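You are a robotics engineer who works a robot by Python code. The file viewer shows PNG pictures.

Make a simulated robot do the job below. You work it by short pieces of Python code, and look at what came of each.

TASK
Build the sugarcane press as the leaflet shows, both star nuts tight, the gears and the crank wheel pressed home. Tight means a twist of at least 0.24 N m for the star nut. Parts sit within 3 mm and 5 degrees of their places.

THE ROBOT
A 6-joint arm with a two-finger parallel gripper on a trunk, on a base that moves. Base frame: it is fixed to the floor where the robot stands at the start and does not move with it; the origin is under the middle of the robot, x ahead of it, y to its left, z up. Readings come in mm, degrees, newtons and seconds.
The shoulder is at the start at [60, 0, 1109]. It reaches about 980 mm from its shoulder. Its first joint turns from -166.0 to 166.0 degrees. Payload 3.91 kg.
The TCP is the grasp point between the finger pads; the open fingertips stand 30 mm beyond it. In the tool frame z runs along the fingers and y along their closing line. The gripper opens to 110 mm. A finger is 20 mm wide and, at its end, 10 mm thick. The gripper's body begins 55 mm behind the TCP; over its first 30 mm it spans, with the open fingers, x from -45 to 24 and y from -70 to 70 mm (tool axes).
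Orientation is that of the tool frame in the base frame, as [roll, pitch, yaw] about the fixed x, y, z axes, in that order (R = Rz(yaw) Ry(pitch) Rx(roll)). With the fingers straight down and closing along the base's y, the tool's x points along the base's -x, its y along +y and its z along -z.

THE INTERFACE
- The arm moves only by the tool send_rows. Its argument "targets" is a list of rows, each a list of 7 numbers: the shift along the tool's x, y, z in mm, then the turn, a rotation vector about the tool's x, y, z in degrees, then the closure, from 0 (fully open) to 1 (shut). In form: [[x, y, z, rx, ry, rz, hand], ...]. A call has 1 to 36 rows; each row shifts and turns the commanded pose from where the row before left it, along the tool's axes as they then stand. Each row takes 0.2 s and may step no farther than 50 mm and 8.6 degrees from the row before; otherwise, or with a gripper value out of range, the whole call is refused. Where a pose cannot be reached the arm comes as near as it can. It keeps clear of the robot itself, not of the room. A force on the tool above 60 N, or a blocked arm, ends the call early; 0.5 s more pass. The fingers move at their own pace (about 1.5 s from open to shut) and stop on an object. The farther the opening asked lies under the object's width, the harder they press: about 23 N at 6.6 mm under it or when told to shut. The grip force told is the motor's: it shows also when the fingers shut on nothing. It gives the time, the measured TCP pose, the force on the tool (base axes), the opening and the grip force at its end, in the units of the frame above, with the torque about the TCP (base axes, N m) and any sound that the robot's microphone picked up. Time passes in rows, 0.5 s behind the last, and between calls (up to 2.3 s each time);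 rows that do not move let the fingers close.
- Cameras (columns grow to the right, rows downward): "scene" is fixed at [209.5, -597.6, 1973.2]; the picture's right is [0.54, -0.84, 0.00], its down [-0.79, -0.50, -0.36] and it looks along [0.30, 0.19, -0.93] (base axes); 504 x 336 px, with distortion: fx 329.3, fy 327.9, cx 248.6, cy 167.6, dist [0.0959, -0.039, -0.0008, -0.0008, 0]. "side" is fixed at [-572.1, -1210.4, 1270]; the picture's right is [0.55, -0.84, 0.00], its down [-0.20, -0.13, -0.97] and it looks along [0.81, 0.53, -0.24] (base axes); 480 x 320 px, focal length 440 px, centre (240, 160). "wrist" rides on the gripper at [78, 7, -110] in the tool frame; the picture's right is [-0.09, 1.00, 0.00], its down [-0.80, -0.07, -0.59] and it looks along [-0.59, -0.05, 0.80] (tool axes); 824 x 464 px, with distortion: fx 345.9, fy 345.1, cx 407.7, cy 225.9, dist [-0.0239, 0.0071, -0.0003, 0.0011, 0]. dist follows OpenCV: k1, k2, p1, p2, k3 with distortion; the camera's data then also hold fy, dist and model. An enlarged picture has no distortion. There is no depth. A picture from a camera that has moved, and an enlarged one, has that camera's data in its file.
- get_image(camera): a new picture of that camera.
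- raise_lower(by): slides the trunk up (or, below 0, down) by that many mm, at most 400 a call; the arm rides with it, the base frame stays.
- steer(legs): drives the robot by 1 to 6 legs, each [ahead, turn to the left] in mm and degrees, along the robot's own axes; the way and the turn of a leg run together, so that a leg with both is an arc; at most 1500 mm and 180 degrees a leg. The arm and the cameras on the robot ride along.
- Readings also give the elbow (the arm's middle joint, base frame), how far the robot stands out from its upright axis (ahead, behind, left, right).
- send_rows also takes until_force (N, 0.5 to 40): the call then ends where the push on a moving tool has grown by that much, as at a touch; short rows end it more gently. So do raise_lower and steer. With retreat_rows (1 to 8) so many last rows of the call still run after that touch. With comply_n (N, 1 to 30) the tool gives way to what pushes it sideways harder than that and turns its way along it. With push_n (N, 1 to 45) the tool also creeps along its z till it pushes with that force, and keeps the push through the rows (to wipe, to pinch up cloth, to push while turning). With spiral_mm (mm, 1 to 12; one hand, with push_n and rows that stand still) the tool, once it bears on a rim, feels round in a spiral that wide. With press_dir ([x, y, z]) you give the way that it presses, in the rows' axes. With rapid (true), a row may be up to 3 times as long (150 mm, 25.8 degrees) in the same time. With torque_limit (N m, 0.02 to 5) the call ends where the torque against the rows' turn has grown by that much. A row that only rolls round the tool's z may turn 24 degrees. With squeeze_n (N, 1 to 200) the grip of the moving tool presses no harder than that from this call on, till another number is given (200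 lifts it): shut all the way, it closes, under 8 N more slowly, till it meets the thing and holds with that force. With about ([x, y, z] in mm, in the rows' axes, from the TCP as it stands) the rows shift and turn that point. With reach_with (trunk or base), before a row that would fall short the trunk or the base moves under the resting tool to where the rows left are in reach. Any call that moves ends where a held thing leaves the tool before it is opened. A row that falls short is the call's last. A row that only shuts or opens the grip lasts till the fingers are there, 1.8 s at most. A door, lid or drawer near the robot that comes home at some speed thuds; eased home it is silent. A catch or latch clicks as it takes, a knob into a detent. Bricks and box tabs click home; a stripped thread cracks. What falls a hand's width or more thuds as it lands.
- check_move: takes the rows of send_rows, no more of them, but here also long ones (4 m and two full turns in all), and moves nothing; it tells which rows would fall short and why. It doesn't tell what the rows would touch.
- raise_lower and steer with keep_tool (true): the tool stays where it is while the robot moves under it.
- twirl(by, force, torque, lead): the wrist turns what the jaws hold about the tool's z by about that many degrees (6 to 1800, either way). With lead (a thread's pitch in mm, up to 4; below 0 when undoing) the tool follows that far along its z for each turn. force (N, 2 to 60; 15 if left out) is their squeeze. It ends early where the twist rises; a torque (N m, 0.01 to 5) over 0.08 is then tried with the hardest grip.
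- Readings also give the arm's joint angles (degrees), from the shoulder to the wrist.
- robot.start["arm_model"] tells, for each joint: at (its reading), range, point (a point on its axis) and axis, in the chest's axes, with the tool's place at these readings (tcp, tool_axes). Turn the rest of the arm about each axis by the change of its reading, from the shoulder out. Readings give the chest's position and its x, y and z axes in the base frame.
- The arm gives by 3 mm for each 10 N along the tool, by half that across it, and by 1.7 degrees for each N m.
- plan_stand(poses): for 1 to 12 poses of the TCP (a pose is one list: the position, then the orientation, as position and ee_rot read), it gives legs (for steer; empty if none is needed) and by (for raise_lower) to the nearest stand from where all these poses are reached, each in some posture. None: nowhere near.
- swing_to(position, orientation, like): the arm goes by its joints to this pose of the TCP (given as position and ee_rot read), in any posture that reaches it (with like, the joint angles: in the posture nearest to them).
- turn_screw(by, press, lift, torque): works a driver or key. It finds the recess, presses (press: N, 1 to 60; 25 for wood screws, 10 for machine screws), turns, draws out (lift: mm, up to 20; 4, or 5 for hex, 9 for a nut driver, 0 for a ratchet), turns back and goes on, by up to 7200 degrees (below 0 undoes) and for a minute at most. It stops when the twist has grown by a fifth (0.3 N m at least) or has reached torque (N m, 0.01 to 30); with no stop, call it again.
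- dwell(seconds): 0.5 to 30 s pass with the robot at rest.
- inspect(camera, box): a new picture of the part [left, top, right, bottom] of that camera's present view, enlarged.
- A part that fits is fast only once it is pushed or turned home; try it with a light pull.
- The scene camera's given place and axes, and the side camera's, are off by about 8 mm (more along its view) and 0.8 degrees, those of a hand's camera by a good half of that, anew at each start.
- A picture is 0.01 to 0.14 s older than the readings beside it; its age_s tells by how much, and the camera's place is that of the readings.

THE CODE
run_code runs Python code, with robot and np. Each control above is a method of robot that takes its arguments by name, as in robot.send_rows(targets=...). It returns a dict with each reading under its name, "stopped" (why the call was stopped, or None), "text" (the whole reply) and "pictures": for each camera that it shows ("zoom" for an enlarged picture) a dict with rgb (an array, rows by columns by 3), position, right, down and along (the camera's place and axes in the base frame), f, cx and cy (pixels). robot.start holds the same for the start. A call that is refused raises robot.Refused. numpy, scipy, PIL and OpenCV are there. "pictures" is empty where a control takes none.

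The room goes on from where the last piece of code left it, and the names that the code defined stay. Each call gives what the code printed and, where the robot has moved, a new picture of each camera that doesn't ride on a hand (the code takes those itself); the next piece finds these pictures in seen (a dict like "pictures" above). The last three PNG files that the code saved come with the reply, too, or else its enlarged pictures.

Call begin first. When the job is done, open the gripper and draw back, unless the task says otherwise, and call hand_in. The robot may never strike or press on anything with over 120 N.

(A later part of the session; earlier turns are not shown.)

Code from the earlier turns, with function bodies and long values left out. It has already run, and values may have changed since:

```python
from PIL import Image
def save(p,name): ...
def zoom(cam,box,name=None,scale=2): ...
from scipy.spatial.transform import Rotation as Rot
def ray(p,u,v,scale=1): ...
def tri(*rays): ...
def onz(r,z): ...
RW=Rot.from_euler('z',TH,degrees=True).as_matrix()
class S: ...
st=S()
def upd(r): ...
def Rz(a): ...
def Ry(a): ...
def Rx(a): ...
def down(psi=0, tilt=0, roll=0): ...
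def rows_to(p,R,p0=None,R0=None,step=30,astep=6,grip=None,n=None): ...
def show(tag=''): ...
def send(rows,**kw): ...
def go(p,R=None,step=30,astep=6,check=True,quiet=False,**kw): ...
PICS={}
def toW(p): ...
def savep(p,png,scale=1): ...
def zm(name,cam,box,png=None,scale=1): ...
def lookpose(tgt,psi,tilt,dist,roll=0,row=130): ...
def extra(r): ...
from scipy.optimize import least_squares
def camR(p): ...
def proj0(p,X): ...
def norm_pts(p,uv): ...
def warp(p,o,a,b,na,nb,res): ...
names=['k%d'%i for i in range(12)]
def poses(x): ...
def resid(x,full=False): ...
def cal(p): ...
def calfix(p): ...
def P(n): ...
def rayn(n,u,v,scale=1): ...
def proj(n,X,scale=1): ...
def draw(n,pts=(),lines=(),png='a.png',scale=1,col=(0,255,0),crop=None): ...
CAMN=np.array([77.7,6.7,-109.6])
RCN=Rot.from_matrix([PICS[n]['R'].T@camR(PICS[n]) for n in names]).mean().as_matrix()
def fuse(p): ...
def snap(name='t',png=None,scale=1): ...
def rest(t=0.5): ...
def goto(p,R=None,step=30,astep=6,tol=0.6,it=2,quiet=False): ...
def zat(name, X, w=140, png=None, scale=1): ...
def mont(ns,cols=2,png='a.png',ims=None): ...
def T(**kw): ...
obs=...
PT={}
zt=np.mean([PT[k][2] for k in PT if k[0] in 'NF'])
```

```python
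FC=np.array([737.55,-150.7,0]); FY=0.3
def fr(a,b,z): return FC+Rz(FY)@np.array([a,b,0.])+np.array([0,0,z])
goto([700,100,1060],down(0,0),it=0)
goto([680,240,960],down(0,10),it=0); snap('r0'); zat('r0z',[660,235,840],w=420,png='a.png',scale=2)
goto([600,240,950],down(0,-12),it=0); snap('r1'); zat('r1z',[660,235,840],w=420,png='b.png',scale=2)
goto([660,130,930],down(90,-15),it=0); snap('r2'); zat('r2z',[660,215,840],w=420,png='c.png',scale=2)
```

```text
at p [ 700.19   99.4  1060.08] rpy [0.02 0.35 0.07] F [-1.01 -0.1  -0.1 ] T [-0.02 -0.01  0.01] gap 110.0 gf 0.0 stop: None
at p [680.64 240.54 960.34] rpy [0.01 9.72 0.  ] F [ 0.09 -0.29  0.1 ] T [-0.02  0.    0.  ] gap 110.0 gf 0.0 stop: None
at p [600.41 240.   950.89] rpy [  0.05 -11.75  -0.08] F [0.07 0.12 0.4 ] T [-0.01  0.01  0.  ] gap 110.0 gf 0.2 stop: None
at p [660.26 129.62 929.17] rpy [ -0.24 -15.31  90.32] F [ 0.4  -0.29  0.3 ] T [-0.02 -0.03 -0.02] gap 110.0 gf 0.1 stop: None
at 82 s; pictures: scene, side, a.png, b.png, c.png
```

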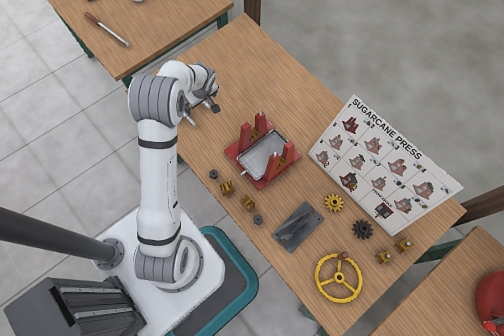

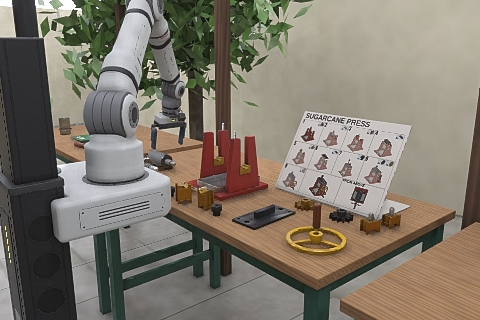

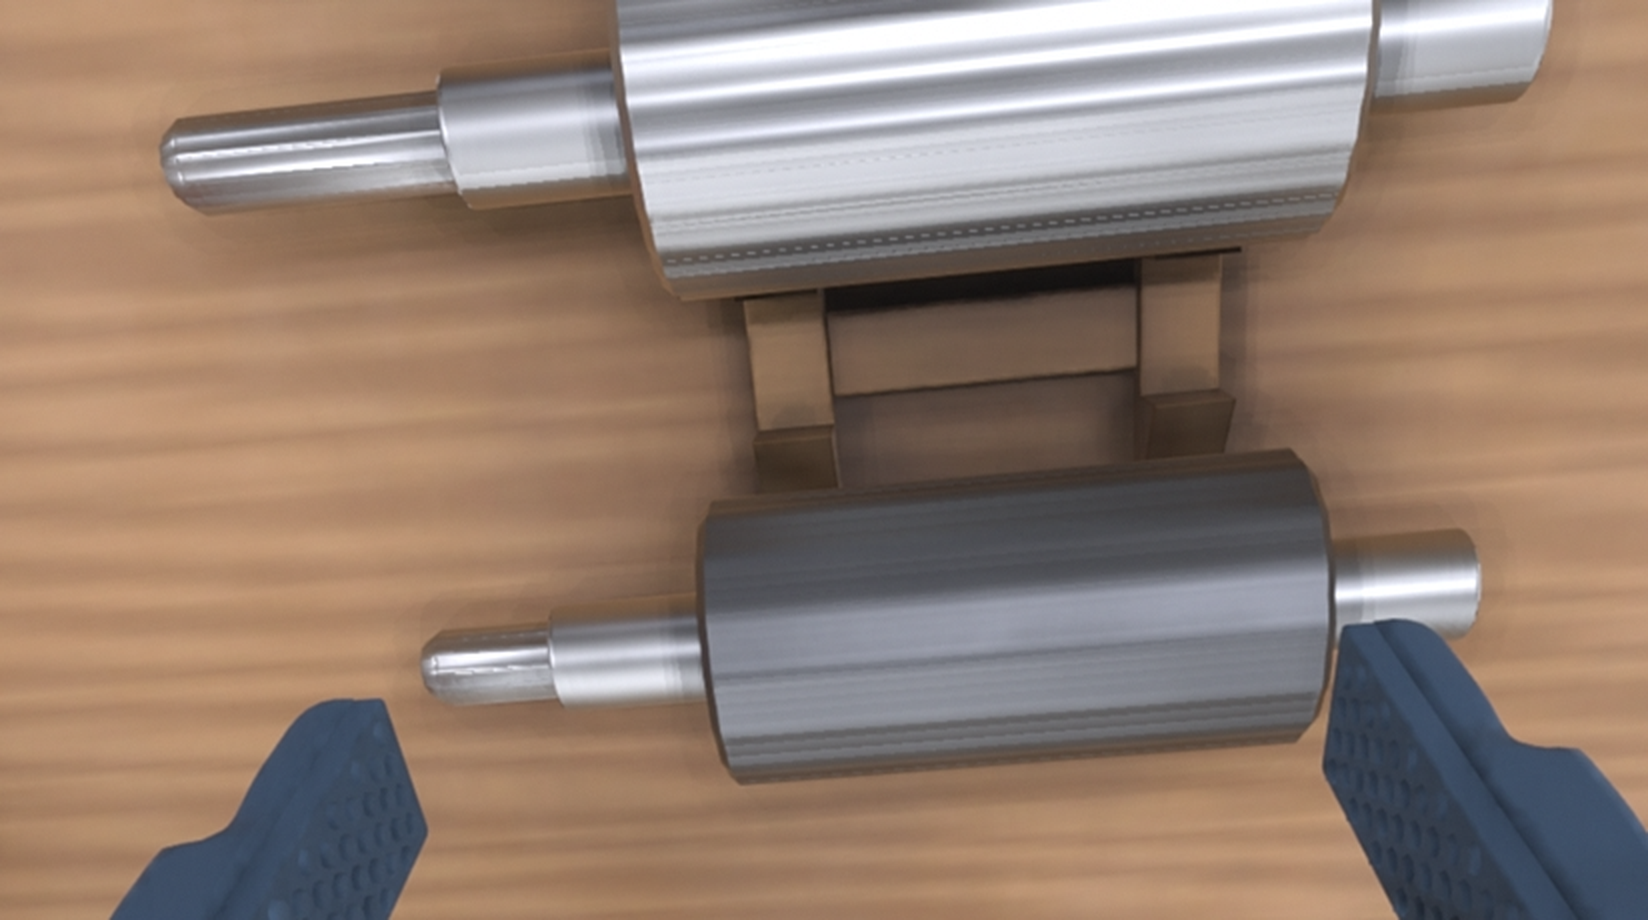

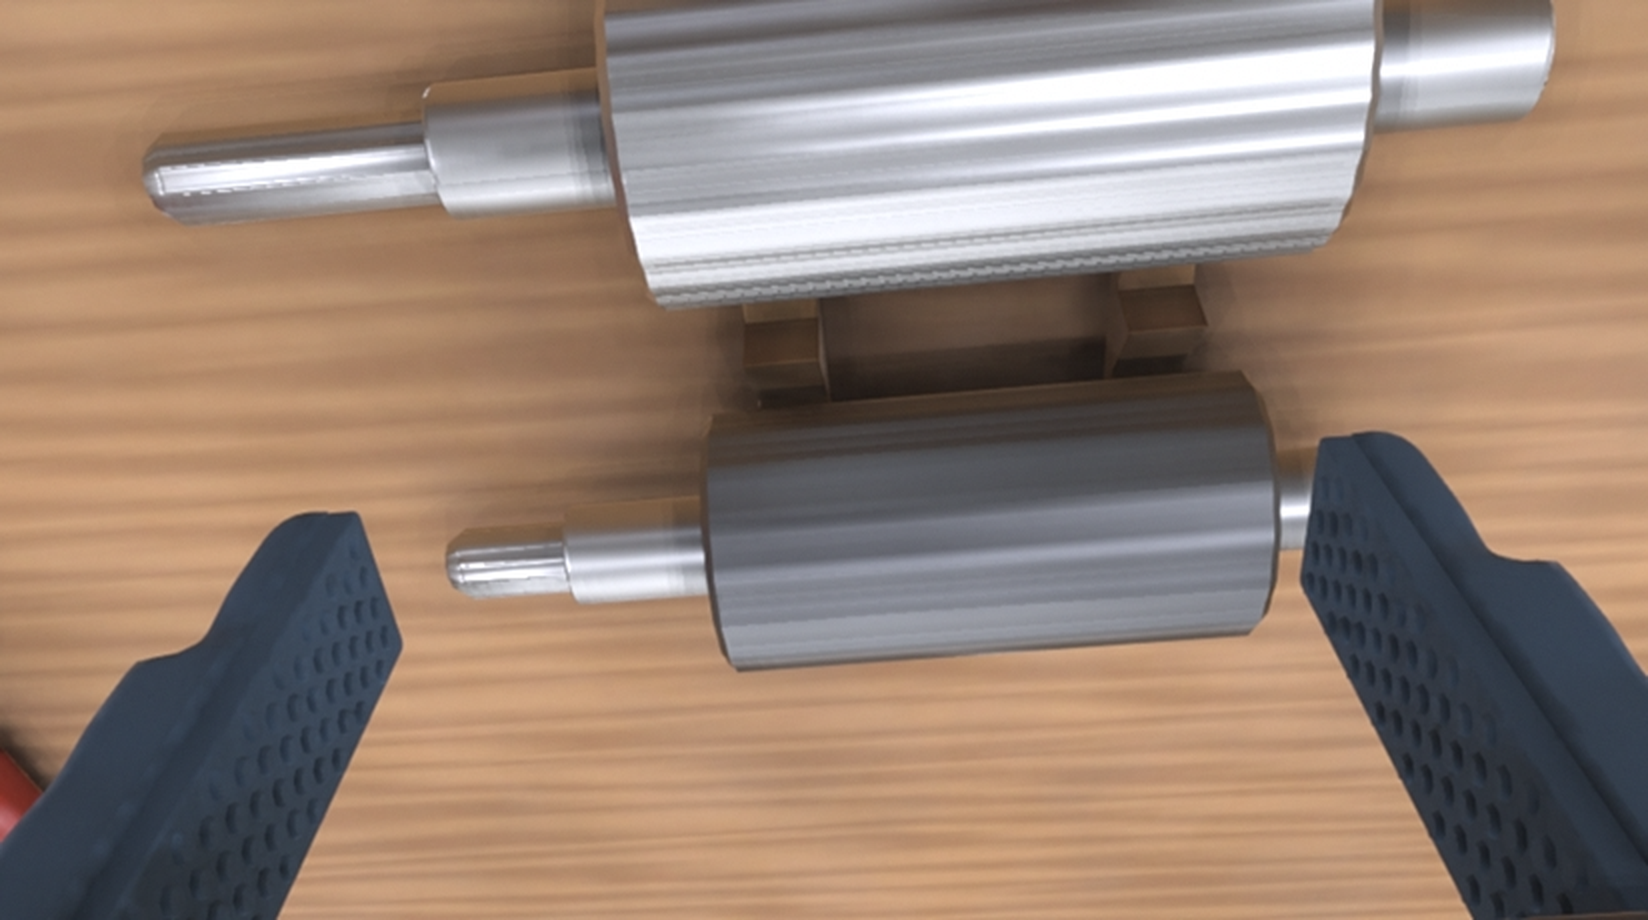

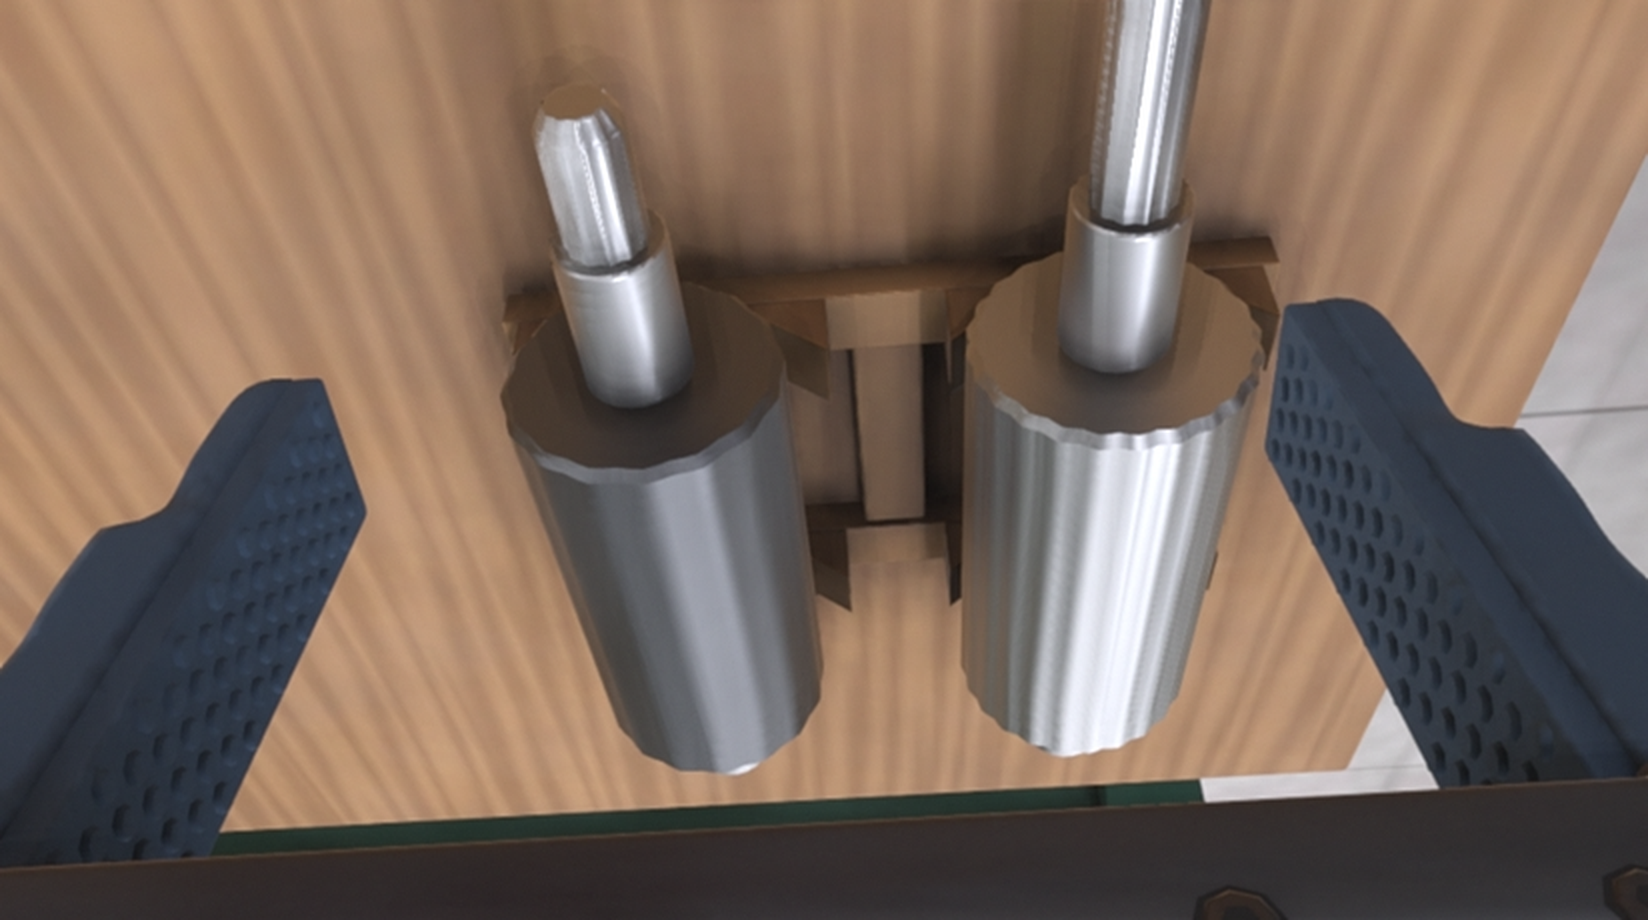

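```python
def dline(r,c,a):
    o,d=r; n=np.cross(d,a); return abs((c-o)@n)/np.linalg.norm(n)
def basis(a):
    a=a/np.linalg.norm(a); t=np.array([0,0,1.]) if abs(a[2])<0.9 else np.array([1.,0,0])
    e1=np.cross(a,t); e1/=np.linalg.norm(e1); return e1,np.cross(a,e1)
def circ(c,a,r,n=48):
    e1,e2=basis(np.array(a,float)); t=np.linspace(0,2*np.pi,n+1)[:,None]
    return np.array(c,float)+r*(np.cos(t)*e1+np.sin(t)*e2)
def dcirc(r,c,a,rad,near=False):
    o,d=r; Q=circ(c,a,rad,1440)
    if near: Q=Q[((Q-c)@d)<0.3*rad]
    return np.linalg.norm(np.cross(Q-o,d),axis=1).min()
def fitroller(sil,cir,pts,x0):
    def f(x):
        c=x[:3]; a=Rz(x[3])@np.array([0,1.,0]); Rb,Lb,rj,sj,sl,rs,stp=x[4:]
        rad=dict(b=Rb,j=rj,s=rs); e=[]
        for n,uv,k in sil: e.append(dline(rayn(n,*uv,2),c,a)-rad[k])
        C=dict(fR=(-Lb,Rb-1.5),fL=(Lb,Rb-1.5),sh=(-sj,rj-0.5),eL=(sl,rj-1),tip=(-stp,rs-2.5),jb=(-Lb,rj))
        for n,uv,k in cir: e.append(dcirc(rayn(n,*uv,2),c+a*C[k][0],a,C[k][1]))
        for n,uv,k in pts:
            o,d=rayn(n,*uv,2); e+=list(np.cross(c+a*C[k][0]-o,d))
        return np.array(e)
    s=least_squares(f,x0,diff_step=1e-4,loss='soft_l1',f_scale=0.5); print(s.x); print(s.fun); return s.x
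dk=fitroller([('r0z',(711,502),'b'),('r0z',(1292,449),'b'),('r0z',(742,783),'b'),('r0z',(1295,741),'b'),('r1z',(713,415),'b'),('r1z',(1241,371),'b'),('r1z',(738,671),'b'),('r1z',(1249,634),'b'),('r2z',(508,430),'b'),('r2z',(615,720),'b'),('r2z',(787,375),'b'),('r2z',(823,670),'b'),
 ('r0z',(553,610),'j'),('r0z',(564,706),'j'),('r0z',(1462,529),'j'),('r1z',(580,603),'j'),('r2z',(555,265),'j'),('r2z',(668,240),'j'),('r2z',(693,365),'j'),('r0z',(442,629),'s'),('r0z',(452,703),'s'),('r2z',(535,140),'s'),('r2z',(645,215),'s')],
 [('r0z',(697,600),'fR'),('r0z',(1336,580),'fL'),('r1z',(700,500),'fR'),('r1z',(1281,490),'fL'),('r0z',(1480,580),'eL'),('r0z',(549,650),'sh'),('r1z',(563,550),'sh'),('r0z',(420,665),'tip'),('r1z',(445,560),'tip'),('r2z',(640,470),'fR'),('r2z',(640,406),'jb'),('r2z',(610,275),'sh')],
 [('r2z',(573,102),'tip')],[705,260,830,0,27,56,10,88,85,7,115])
lt=fitroller([('r0z',(680,299),'b'),('r0z',(1318,232),'b'),('r1z',(662,309),'b'),('r1z',(1312,251),'b'),('r2z',(966,360),'b'),('r2z',(963,660),'b'),('r2z',(1262,365),'b'),('r2z',(1180,690),'b'),
 ('r0z',(445,68),'j'),('r0z',(472,208),'j'),('r0z',(1522,99),'j'),('r1z',(432,84),'j'),('r1z',(452,216),'j'),('r1z',(1530,118),'j'),('r2z',(1067,205),'j'),('r2z',(1194,205),'j'),('r2z',(1060,335),'j'),('r2z',(1177,330),'j'),('r0z',(180,117),'s'),('r0z',(205,213),'s'),('r1z',(190,224),'s'),('r2z',(1090,150),'s'),('r2z',(1206,10),'s')],
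 [('r0z',(611,50),'fR'),('r0z',(1380,30),'fL'),('r1z',(596,60),'fR'),('r1z',(1383,50),'fL'),('r0z',(1552,15),'eL'),('r1z',(1556,30),'eL'),('r0z',(437,100),'sh'),('r1z',(422,120),'sh'),('r0z',(160,155),'tip'),('r1z',(143,170),'tip'),('r2z',(1115,433),'fR'),('r2z',(1117,372),'jb'),('r2z',(1130,233),'sh')],
 [],[620,260,830,0,27,56,10,88,85,7,135])
def rollerlines(x):
    c=x[:3]; a=Rz(x[3])@np.array([0,1.,0]); Rb,Lb,rj,sj,sl,rs,stp=x[4:]
    return [circ(c+a*s,a,r) for s,r in [(-Lb+1.5,Rb),(Lb-1.5,Rb),(-sj,rj),(sl,rj),(-stp+3,rs)]]
mont(None,2,'a.png',[draw(n,lines=rollerlines(dk)+rollerlines(lt),png=None) for n in ('r0z','r1z','r2z','r0')])
```

```text
[695.57 262.31 821.69   0.3   28.3   61.19  10.19  91.67  93.3    7.56 118.32]
[-0.41 -0.2  -0.06  0.01  0.81  0.63 -0.87 -0.81  0.22  0.79  0.12 -0.62 -0.5  -0.45  0.2  -0.56  0.3   0.12 -0.03  0.23 -0.27  0.28 -0.34  0.52
  0.03  0.41  0.07  0.01  0.02  0.47  0.24  0.03  1.84  1.88  0.92 -0.18 -0.22 -0.18]
[602.25 261.7  820.28   0.35  28.38  61.8   10.81  91.52  94.19   7.29 142.12]
[ 0.33 -0.24 -0.27 -0.09  0.54  0.24 -0.43 -0.26 -0.23 -0.11  0.01  0.81 -1.4  -0.52  0.6  -0.43 -0.18  0.49  0.47 -0.18 -0.7   1.04 -0.2   0.28
  0.02  1.31  0.05  0.07  0.07  0.05  0.97  0.33  0.35  2.83  3.11  1.3 ]
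tile 824 464
at 82 s; pictures: a.png
```

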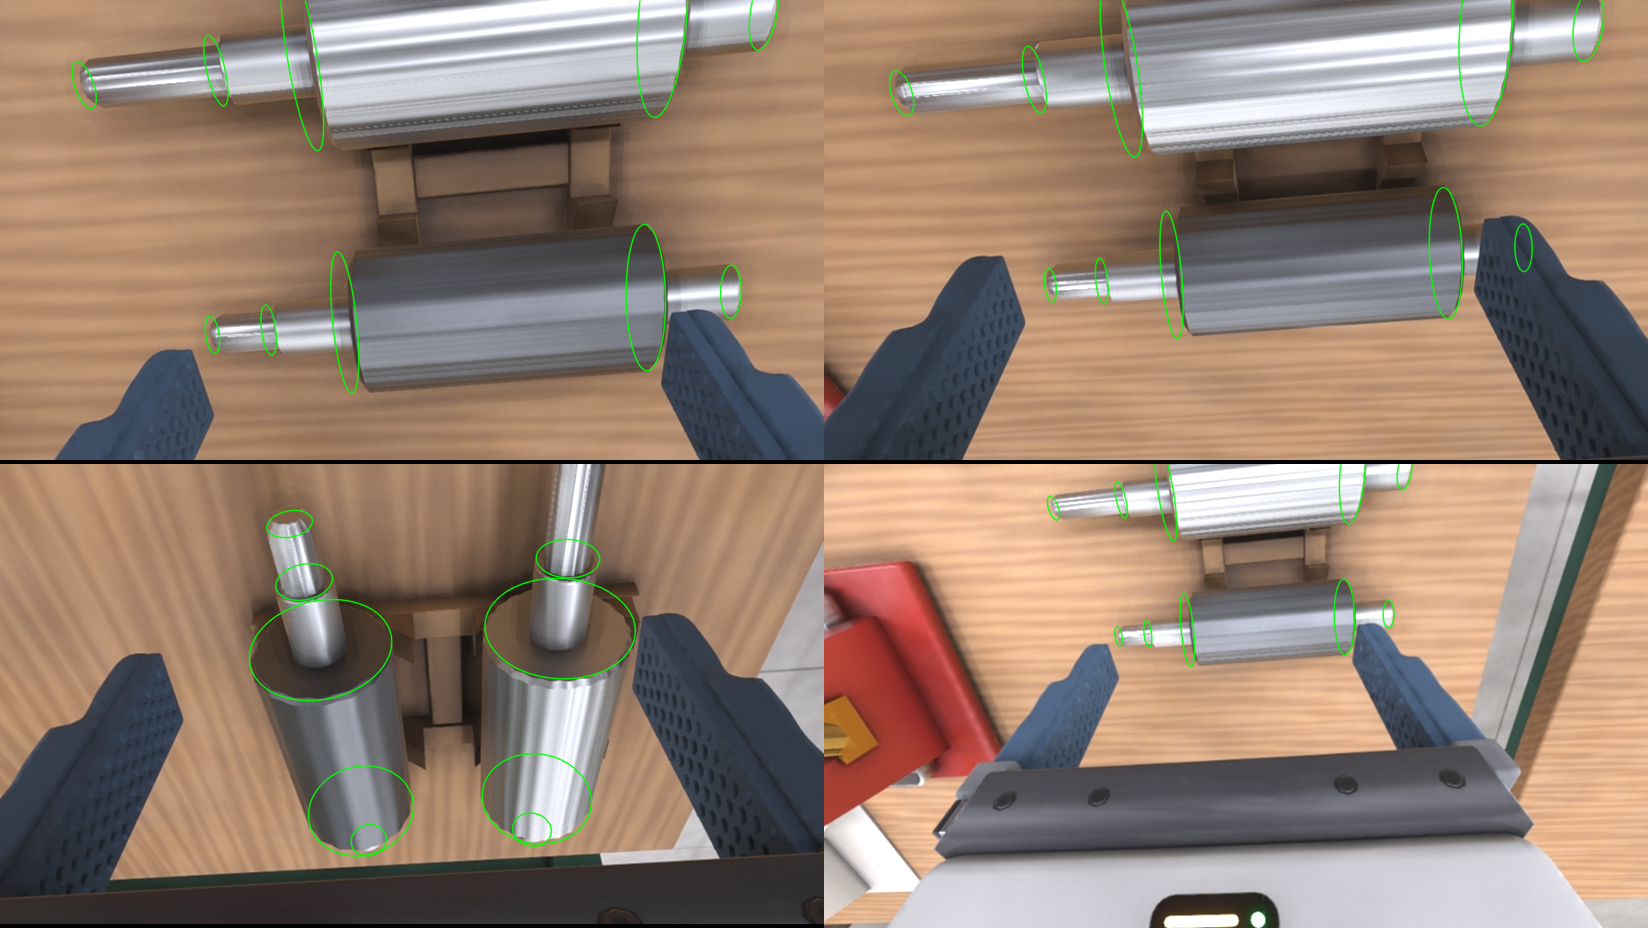

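```python
def dcirc(r,c,a,rad,near=True):
    o,d=r; Q=circ(c,a,rad,2880)
    if near: Q=Q[((Q-c)@d)<0.0]
    D=np.cross(Q-o,d); return np.linalg.norm(D,axis=1).min()
dk=fitroller([('r0z',(711,502),'b'),('r0z',(1292,449),'b'),('r0z',(742,783),'b'),('r0z',(1295,741),'b'),('r1z',(713,415),'b'),('r1z',(1241,371),'b'),('r1z',(738,671),'b'),('r1z',(1249,634),'b'),('r2z',(508,430),'b'),('r2z',(615,720),'b'),('r2z',(787,375),'b'),('r2z',(823,670),'b'),
 ('r0z',(553,610),'j'),('r0z',(564,706),'j'),('r0z',(1462,529),'j'),('r1z',(580,603),'j'),('r2z',(555,265),'j'),('r2z',(668,240),'j'),('r2z',(693,365),'j'),('r0z',(442,629),'s'),('r0z',(452,703),'s'),('r2z',(535,140),'s'),('r2z',(645,215),'s')],
 [('r0z',(697,600),'fR'),('r0z',(1336,580),'fL'),('r1z',(700,500),'fR'),('r1z',(1281,490),'fL'),('r0z',(1480,580),'eL'),('r0z',(549,650),'sh'),('r1z',(563,550),'sh'),('r0z',(420,665),'tip'),('r1z',(445,560),'tip'),('r2z',(640,470),'fR'),('r2z',(640,406),'jb'),('r2z',(610,275),'sh')],
 [('r2z',(573,102),'tip')],[695,264,822,0,28,58,10.5,91,90,7.5,118])
lt=fitroller([('r0z',(680,299),'b'),('r0z',(1318,232),'b'),('r1z',(662,309),'b'),('r1z',(1312,251),'b'),('r2z',(966,360),'b'),('r2z',(963,660),'b'),('r2z',(1262,365),'b'),('r2z',(1180,690),'b'),
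 ('r0z',(445,68),'j'),('r0z',(472,208),'j'),('r0z',(1522,99),'j'),('r1z',(432,84),'j'),('r1z',(452,216),'j'),('r1z',(1530,118),'j'),('r2z',(1067,205),'j'),('r2z',(1194,205),'j'),('r2z',(1060,335),'j'),('r2z',(1177,330),'j'),('r0z',(180,117),'s'),('r0z',(205,213),'s'),('r1z',(190,224),'s'),('r2z',(1090,150),'s'),('r2z',(1206,10),'s')],
 [('r0z',(611,50),'fR'),('r0z',(1380,30),'fL'),('r1z',(596,60),'fR'),('r1z',(1383,50),'fL'),('r0z',(1552,15),'eL'),('r1z',(1556,30),'eL'),('r0z',(437,100),'sh'),('r1z',(422,120),'sh'),('r0z',(160,155),'tip'),('r1z',(143,170),'tip'),('r2z',(1115,433),'fR'),('r2z',(1117,372),'jb'),('r2z',(1130,233),'sh')],
 [],[602,264,822,0,28,58,10.5,91,90,7.5,140])
mont(None,2,'a.png',[draw(n,lines=rollerlines(dk)+rollerlines(lt),png=None) for n in ('r0z','r1z','r2z','r0')])
```

```text
[696.79 266.03 818.32   0.18  28.65  58.36  10.46  91.47  90.95   7.63 119.76]
[-0.25  0.19 -0.16 -0.3  -0.61 -0.6   0.49  0.4   0.06  0.43  0.62  0.1  -0.58 -0.66  0.49  0.74 -0.05  0.3   0.21  0.27 -0.27  0.13 -0.03  0.61
  0.06  0.09  0.06  0.    0.44  0.24  0.41  0.07  0.34  0.57  0.15 -0.3  -0.05 -0.1 ]
[602.15 265.6  817.95   0.3   28.79  58.48  10.79  91.61  91.23   7.69 142.75]
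[ 0.15 -0.52  0.66  0.75  0.02 -0.38 -0.09  0.19 -0.11  0.01 -0.03 -0.2  -0.17  0.58  0.34  0.12 -0.48  1.08  0.09 -0.47  0.12  0.33 -0.14  0.62
  0.02  0.15  0.03  0.01  0.01  0.34  0.11  0.15  0.15  0.73  0.42  0.23]
tile 824 464
at 82 s; pictures: a.png
```

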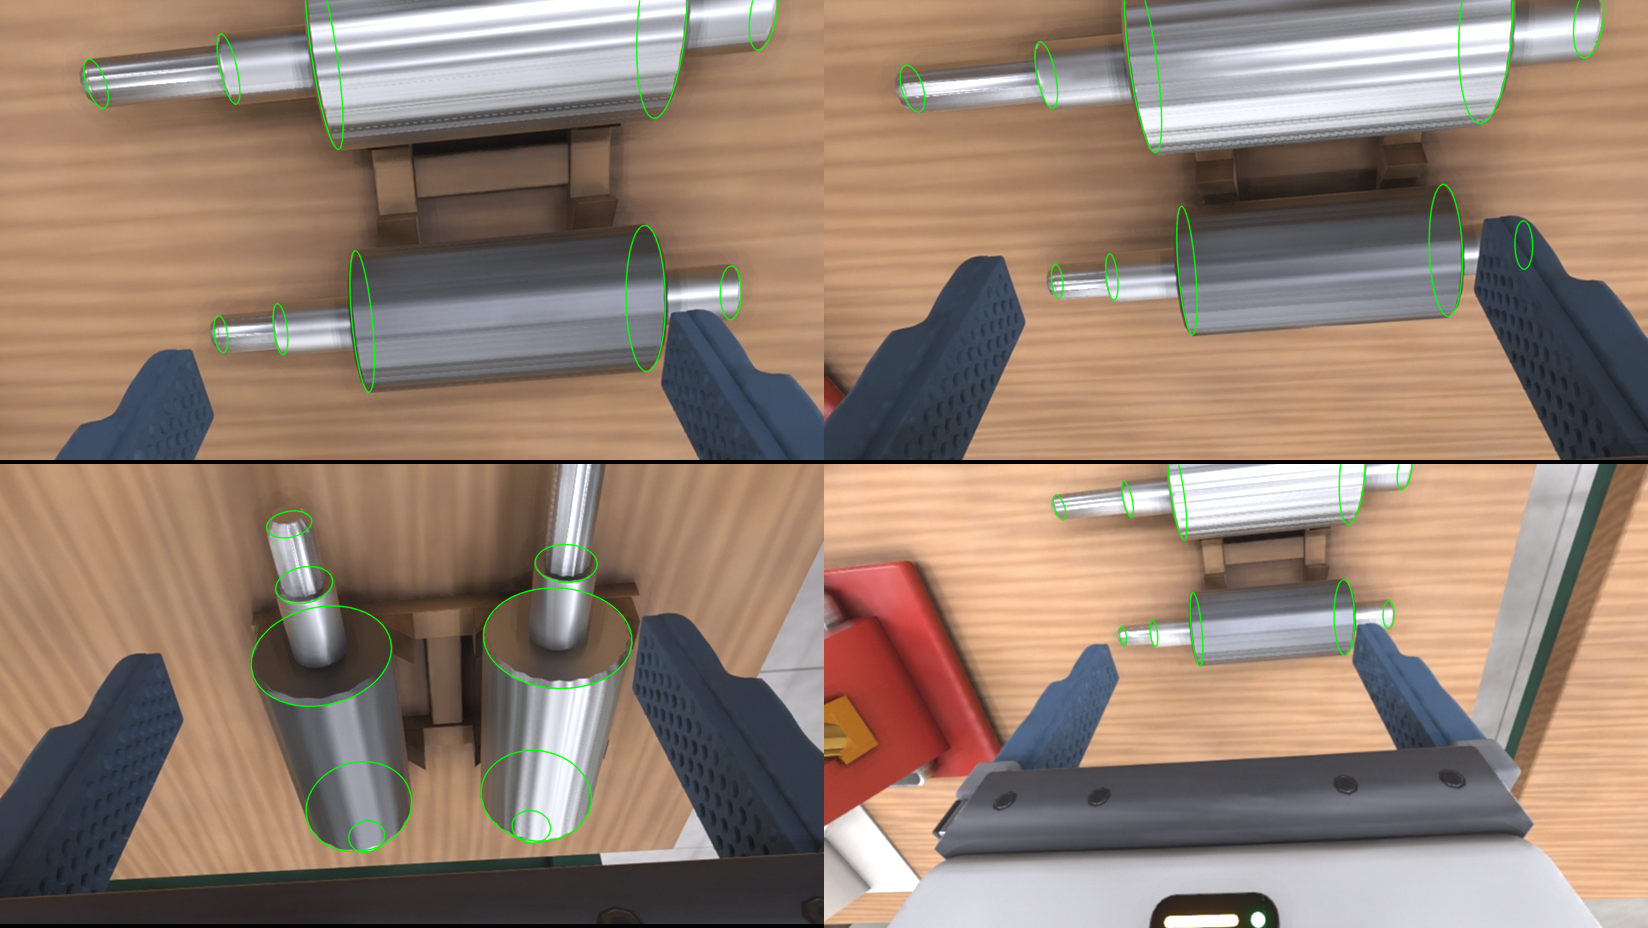

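```python
goto([660,130,1080],down(90,0),it=0)
goto([600,-450,1080],down(0,0),it=0)
goto([560,-520,960],down(-40,0),it=0)
def zfix(name,cam,X,w,png=None,scale=1):
    p=toW(robot.start['pictures'][cam]); p['cam']=cam
    u,v=proj(p,X)[0]; H,Wd=p['rgb'].shape[:2]; h=w*H/Wd
    l=int(np.clip(u-w/2,0,Wd-w)); t=int(np.clip(v-h/2,0,H-h))
    return zm(name,cam,[l,t,l+w,t+h],png,scale)
zfix('h0','side',st.p+[0,0,85],150,'a.png',3)
goto([560,-520,960],down(50,0),it=0)
zfix('h1','side',st.p+[0,0,85],150,'b.png',3)
zfix('h1s','scene',st.p+[0,0,85],150,'c.png',2)
```

```text
at p [ 659.16  131.03 1078.88] rpy [-0.05  0.32 89.72] F [-0.66  0.11 -1.2 ] T [-0.03 -0.02  0.02] gap 110.0 gf 0.0 stop: None
at p [ 602.05 -449.84 1079.27] rpy [ 0.13  0.24 -0.11] F [-0.72  0.3   1.  ] T [0.01 0.   0.  ] gap 110.0 gf 0.1 stop: None
at p [ 559.51 -521.06  961.06] rpy [  0.09  -0.21 -39.73] F [-0.76  0.08  0.  ] T [-0.01  0.01 -0.01] gap 110.0 gf 0.2 stop: None
at p [ 561.49 -520.14  958.98] rpy [-0.15  0.2  49.73] F [ 0.72 -0.3  -0.4 ] T [-0.01  0.02  0.  ] gap 110.0 gf 0.1 stop: None
at 95 s; pictures: scene, side, a.png, b.png, c.png
```

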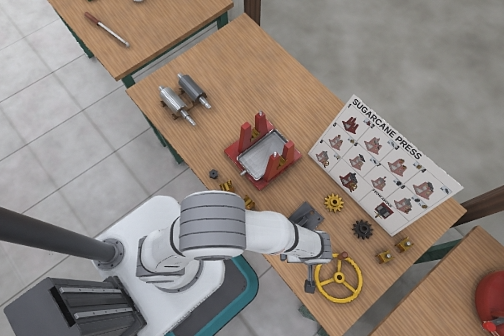

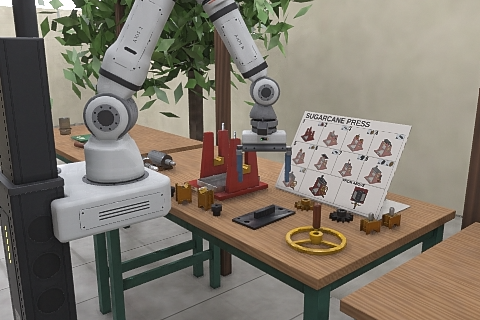

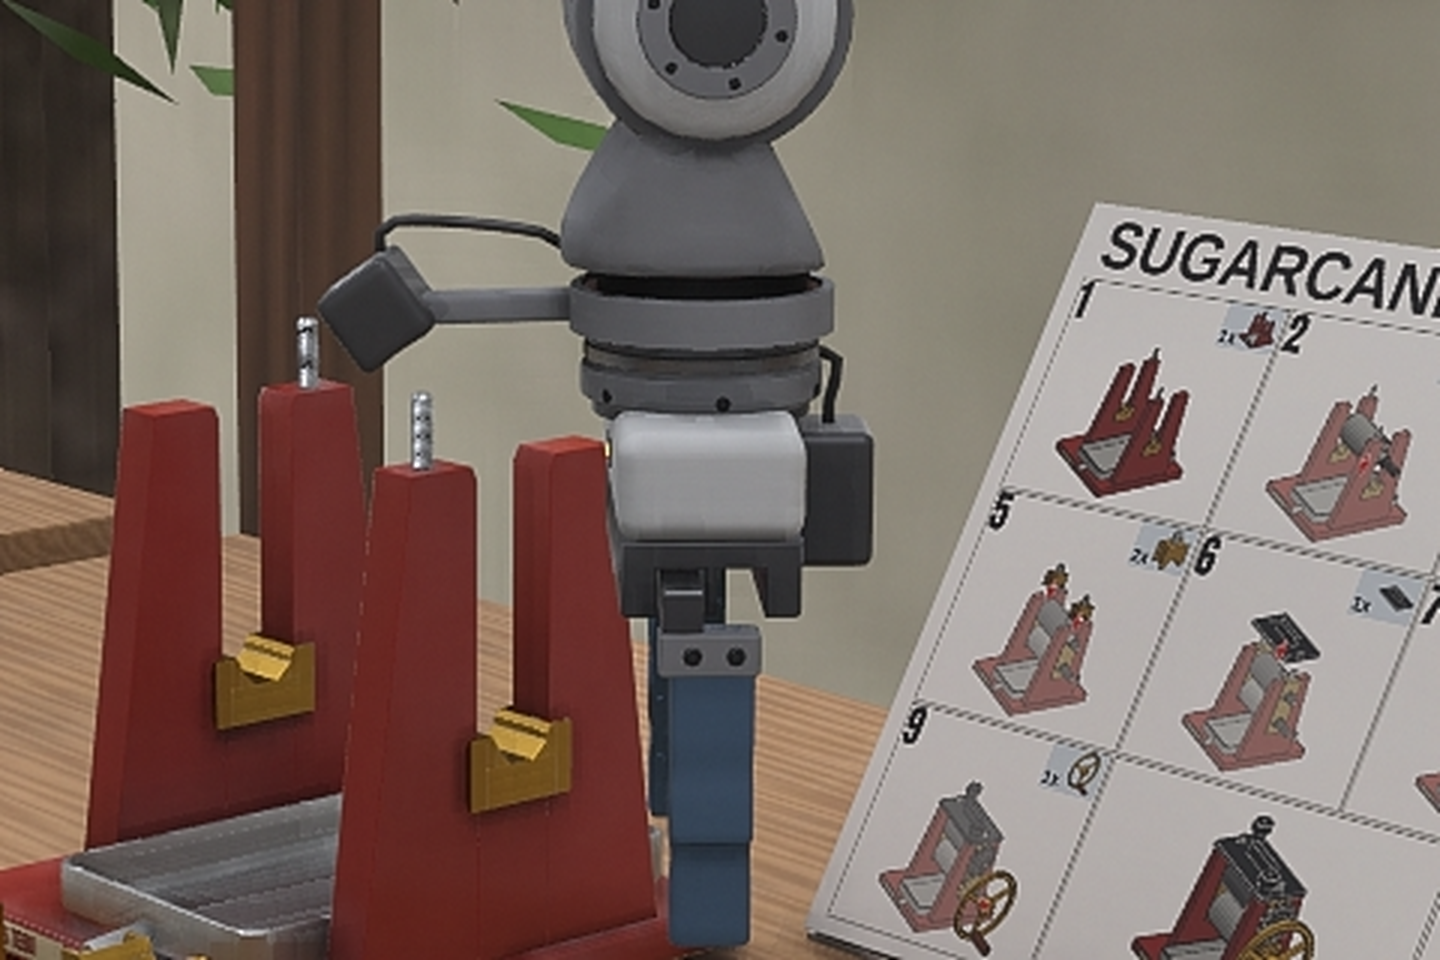

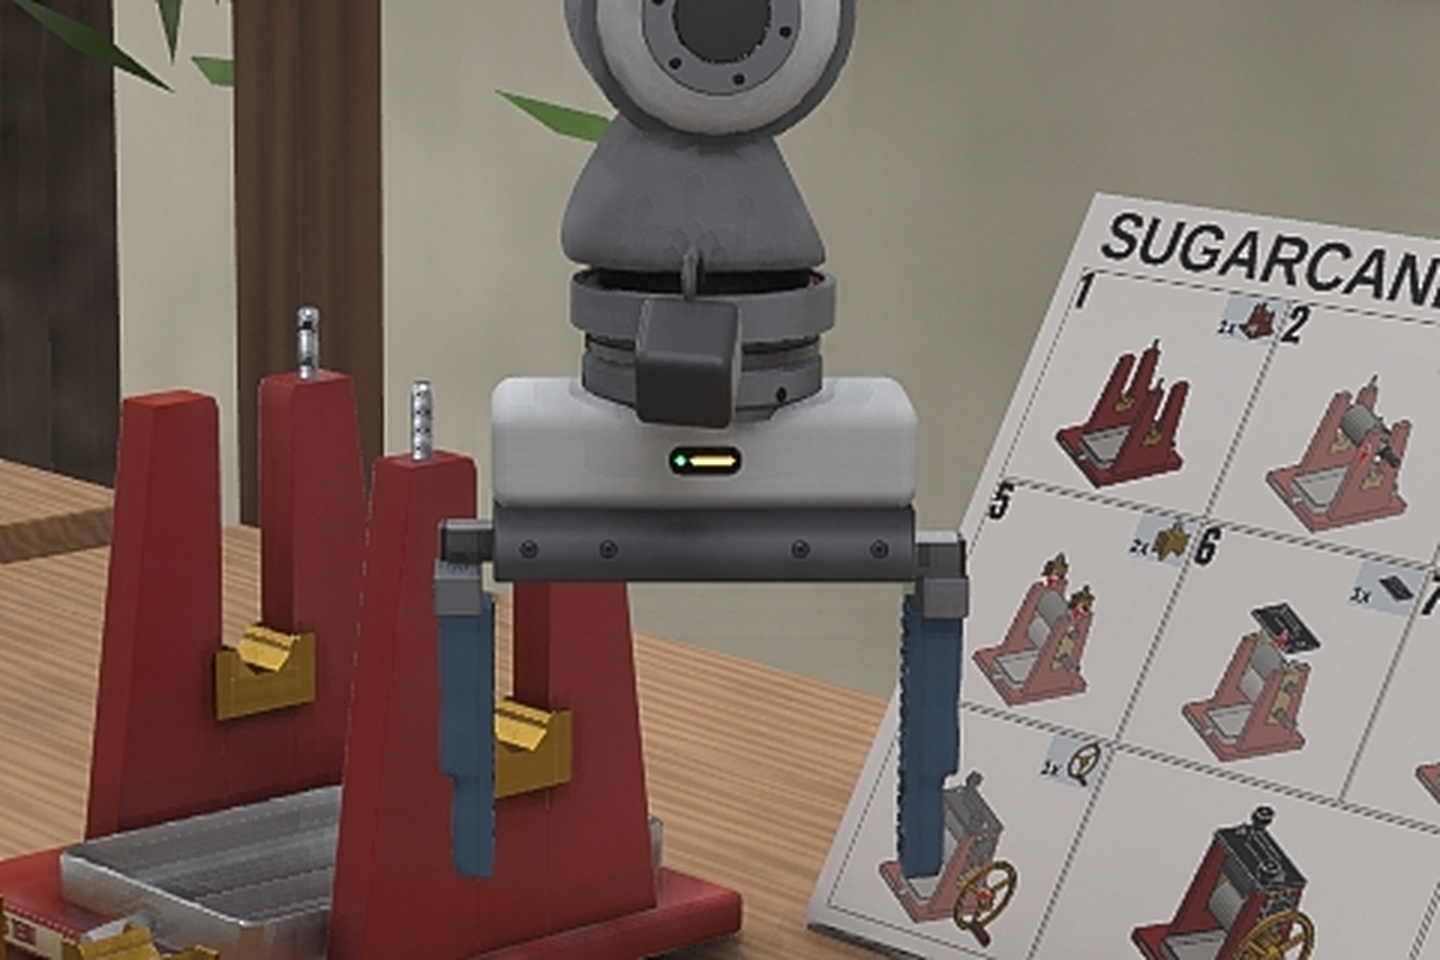

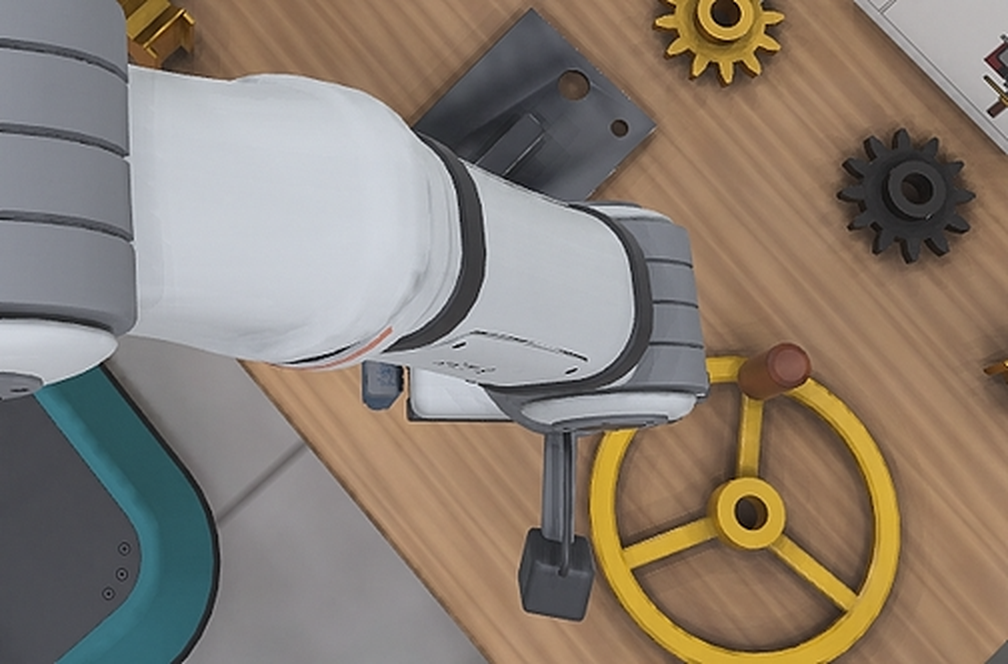

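```python
def grip(gap,n=1,**kw):
    g=float(np.clip(1-gap/110,0,1)); r=send([[0,0,0,0,0,0,g]]*n,**kw); show('grip'); return r
goto([580,-450,1085],down(50,0),it=0)
goto([602,200,1085],down(90.3,0),it=0)
grip(80)
goto([602.15,262.6,900],down(90.3,0))
snap('t'); draw('t',lines=rollerlines(lt)+rollerlines(dk),png='a.png',scale=2);
```

```text
at p [ 578.38 -450.68 1087.45] rpy [ 0.27 -0.26 50.13] F [-0.39 -0.43  0.2 ] T [ 0.01 -0.01  0.  ] gap 110.0 gf 0.0 stop: None
at p [ 602.14  201.46 1081.35] rpy [-0.08  0.08 90.14] F [ 1.06 -0.72 -0.9 ] T [-0.    0.01 -0.02] gap 110.0 gf 0.1 stop: None
   >> mean force: [-0.05, -0.33, 0.06]
grip p [ 602.3  201.5 1081.6] rpy [-0.1  0.1 90.2] F [1.06 0.64 0.  ] T [-0.02  0.01  0.  ] gap 80.2 gf 0.2 stop: None
at p [602.92 261.94 900.65] rpy [ 0.3  -0.16 90.22] F [ 0.14 -0.79 -0.2 ] T [-0.03  0.   -0.05] gap 80.2 gf 0.0 stop: None
at 108 s; pictures: scene, side, a.png
```

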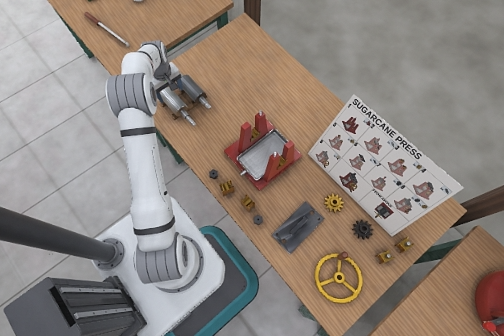

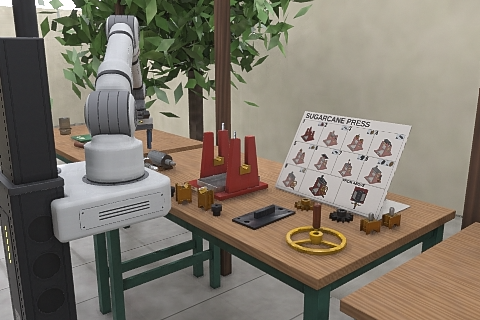

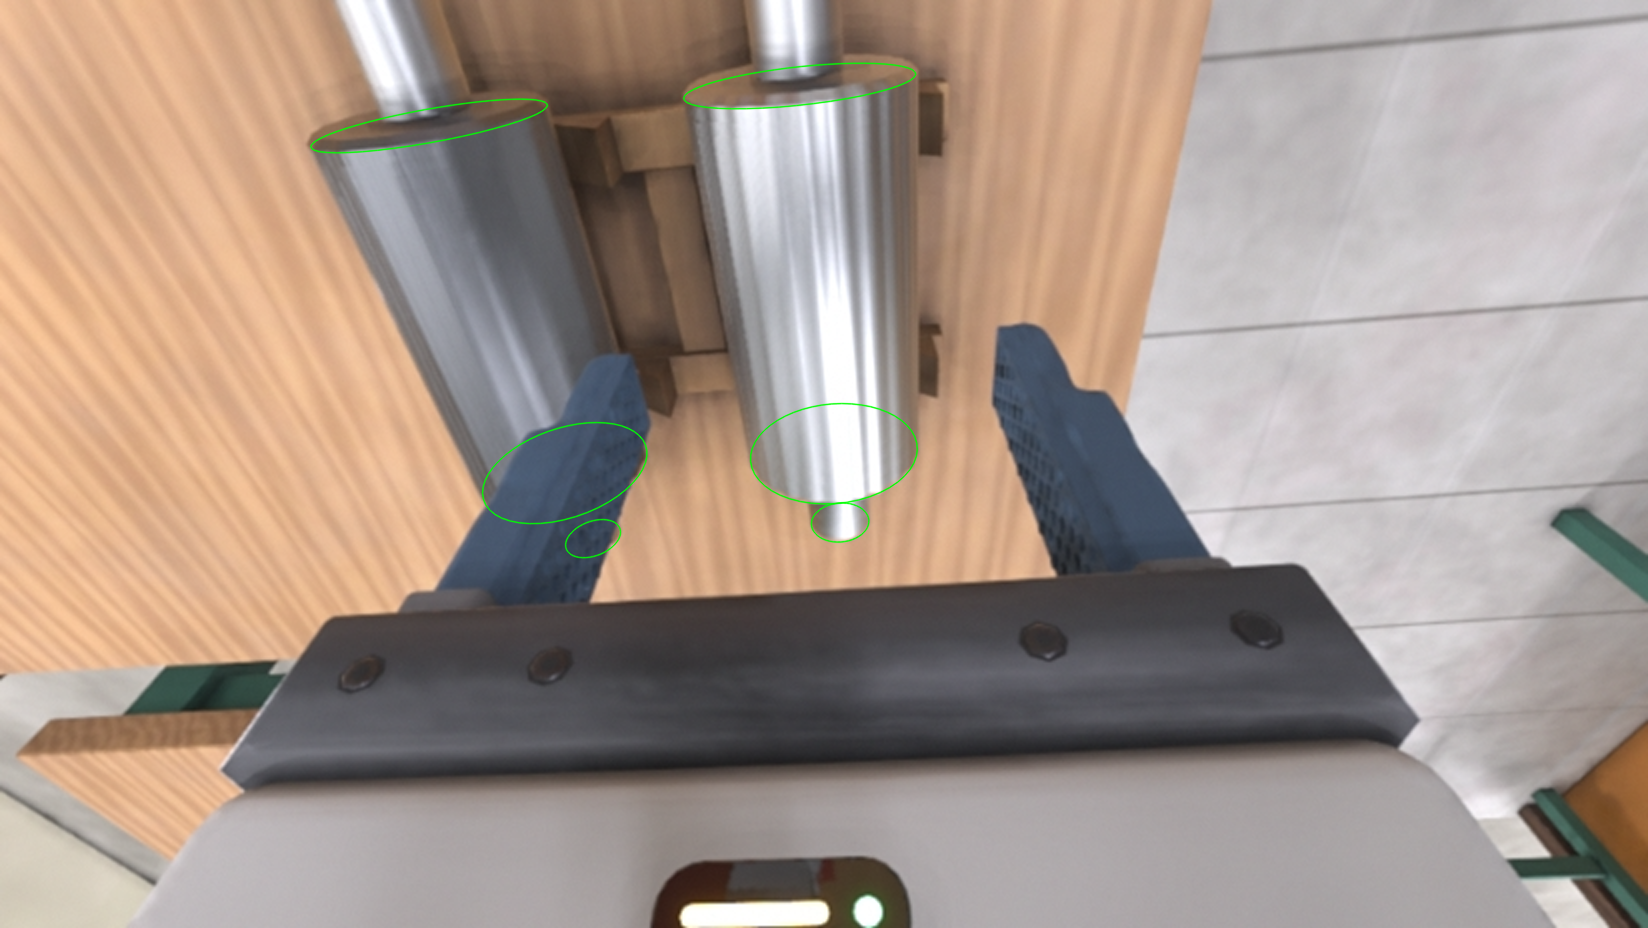

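```python
r=go([602.15,262.6,830],down(90.3,0),step=10,until_force=6); rest(); show()
if not r['stopped']:
    goto([602.15,262.6,830],down(90.3,0))
    r=rest(1); extra(r)
    grip(0); r=rest(1); extra(r); show(); snap('g0')
    r=go(st.p+[0,0,12],step=4); r=rest(1); extra(r); show(); snap('g1','a.png',2)
```

```text
go p [601.89 263.39 830.7 ] rpy [-0.1  0.2 90.2] F [ 0.36  0.53 -0.3 ] T [-0.02  0.01  0.05] gap 80.2 gf 0.0 stop: None
 p [602.28 263.12 830.93] rpy [-0.14  0.16 90.16] F [-0.32  0.01 -0.2 ] T [0.02 0.05 0.01] gap 80.2 gf 0.1 stop: None
at p [602.98 263.52 828.62] rpy [ 0.23 -0.02 90.01] F [-0.13 -0.25  0.4 ] T [-0.02  0.01  0.01] gap 80.2 gf 0.0 stop: None
   >> mean force: [-0.01, -0.25, 0.18]
   >> mean force: [-1.15, 1.05, 0.32]
grip p [602.41 263.75 830.9 ] rpy [-0.2 -0.1 90.1] F [-1.72  1.88  0.5 ] T [-0.01  0.08 -0.02] gap 57.5 gf 22.9 stop: None
   >> mean force: [-1.8, 2.44, 0.7]
 p [601.6  263.82 829.9 ] rpy [-0.18 -0.09 90.11] F [-2.7   0.95  0.  ] T [ 0.02  0.12 -0.02] gap 57.5 gf 23.4 stop: None
go p [603.12 263.13 835.4 ] rpy [-0.1  0.1 90.2] F [  0.29   0.09 -14.6 ] T [0.02 0.03 0.  ] gap 56.5 gf 21.6 stop: None
   >> mean force: [0.29, 0.07, -14.42]
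 p [602.36 263.44 836.48] rpy [-0.07 -0.02 90.13] F [  0.46  -0.49 -15.3 ] T [-0.01 -0.03  0.01] gap 56.6 gf 21.3 stop: None
at 120 s; pictures: scene, side, a.png
```

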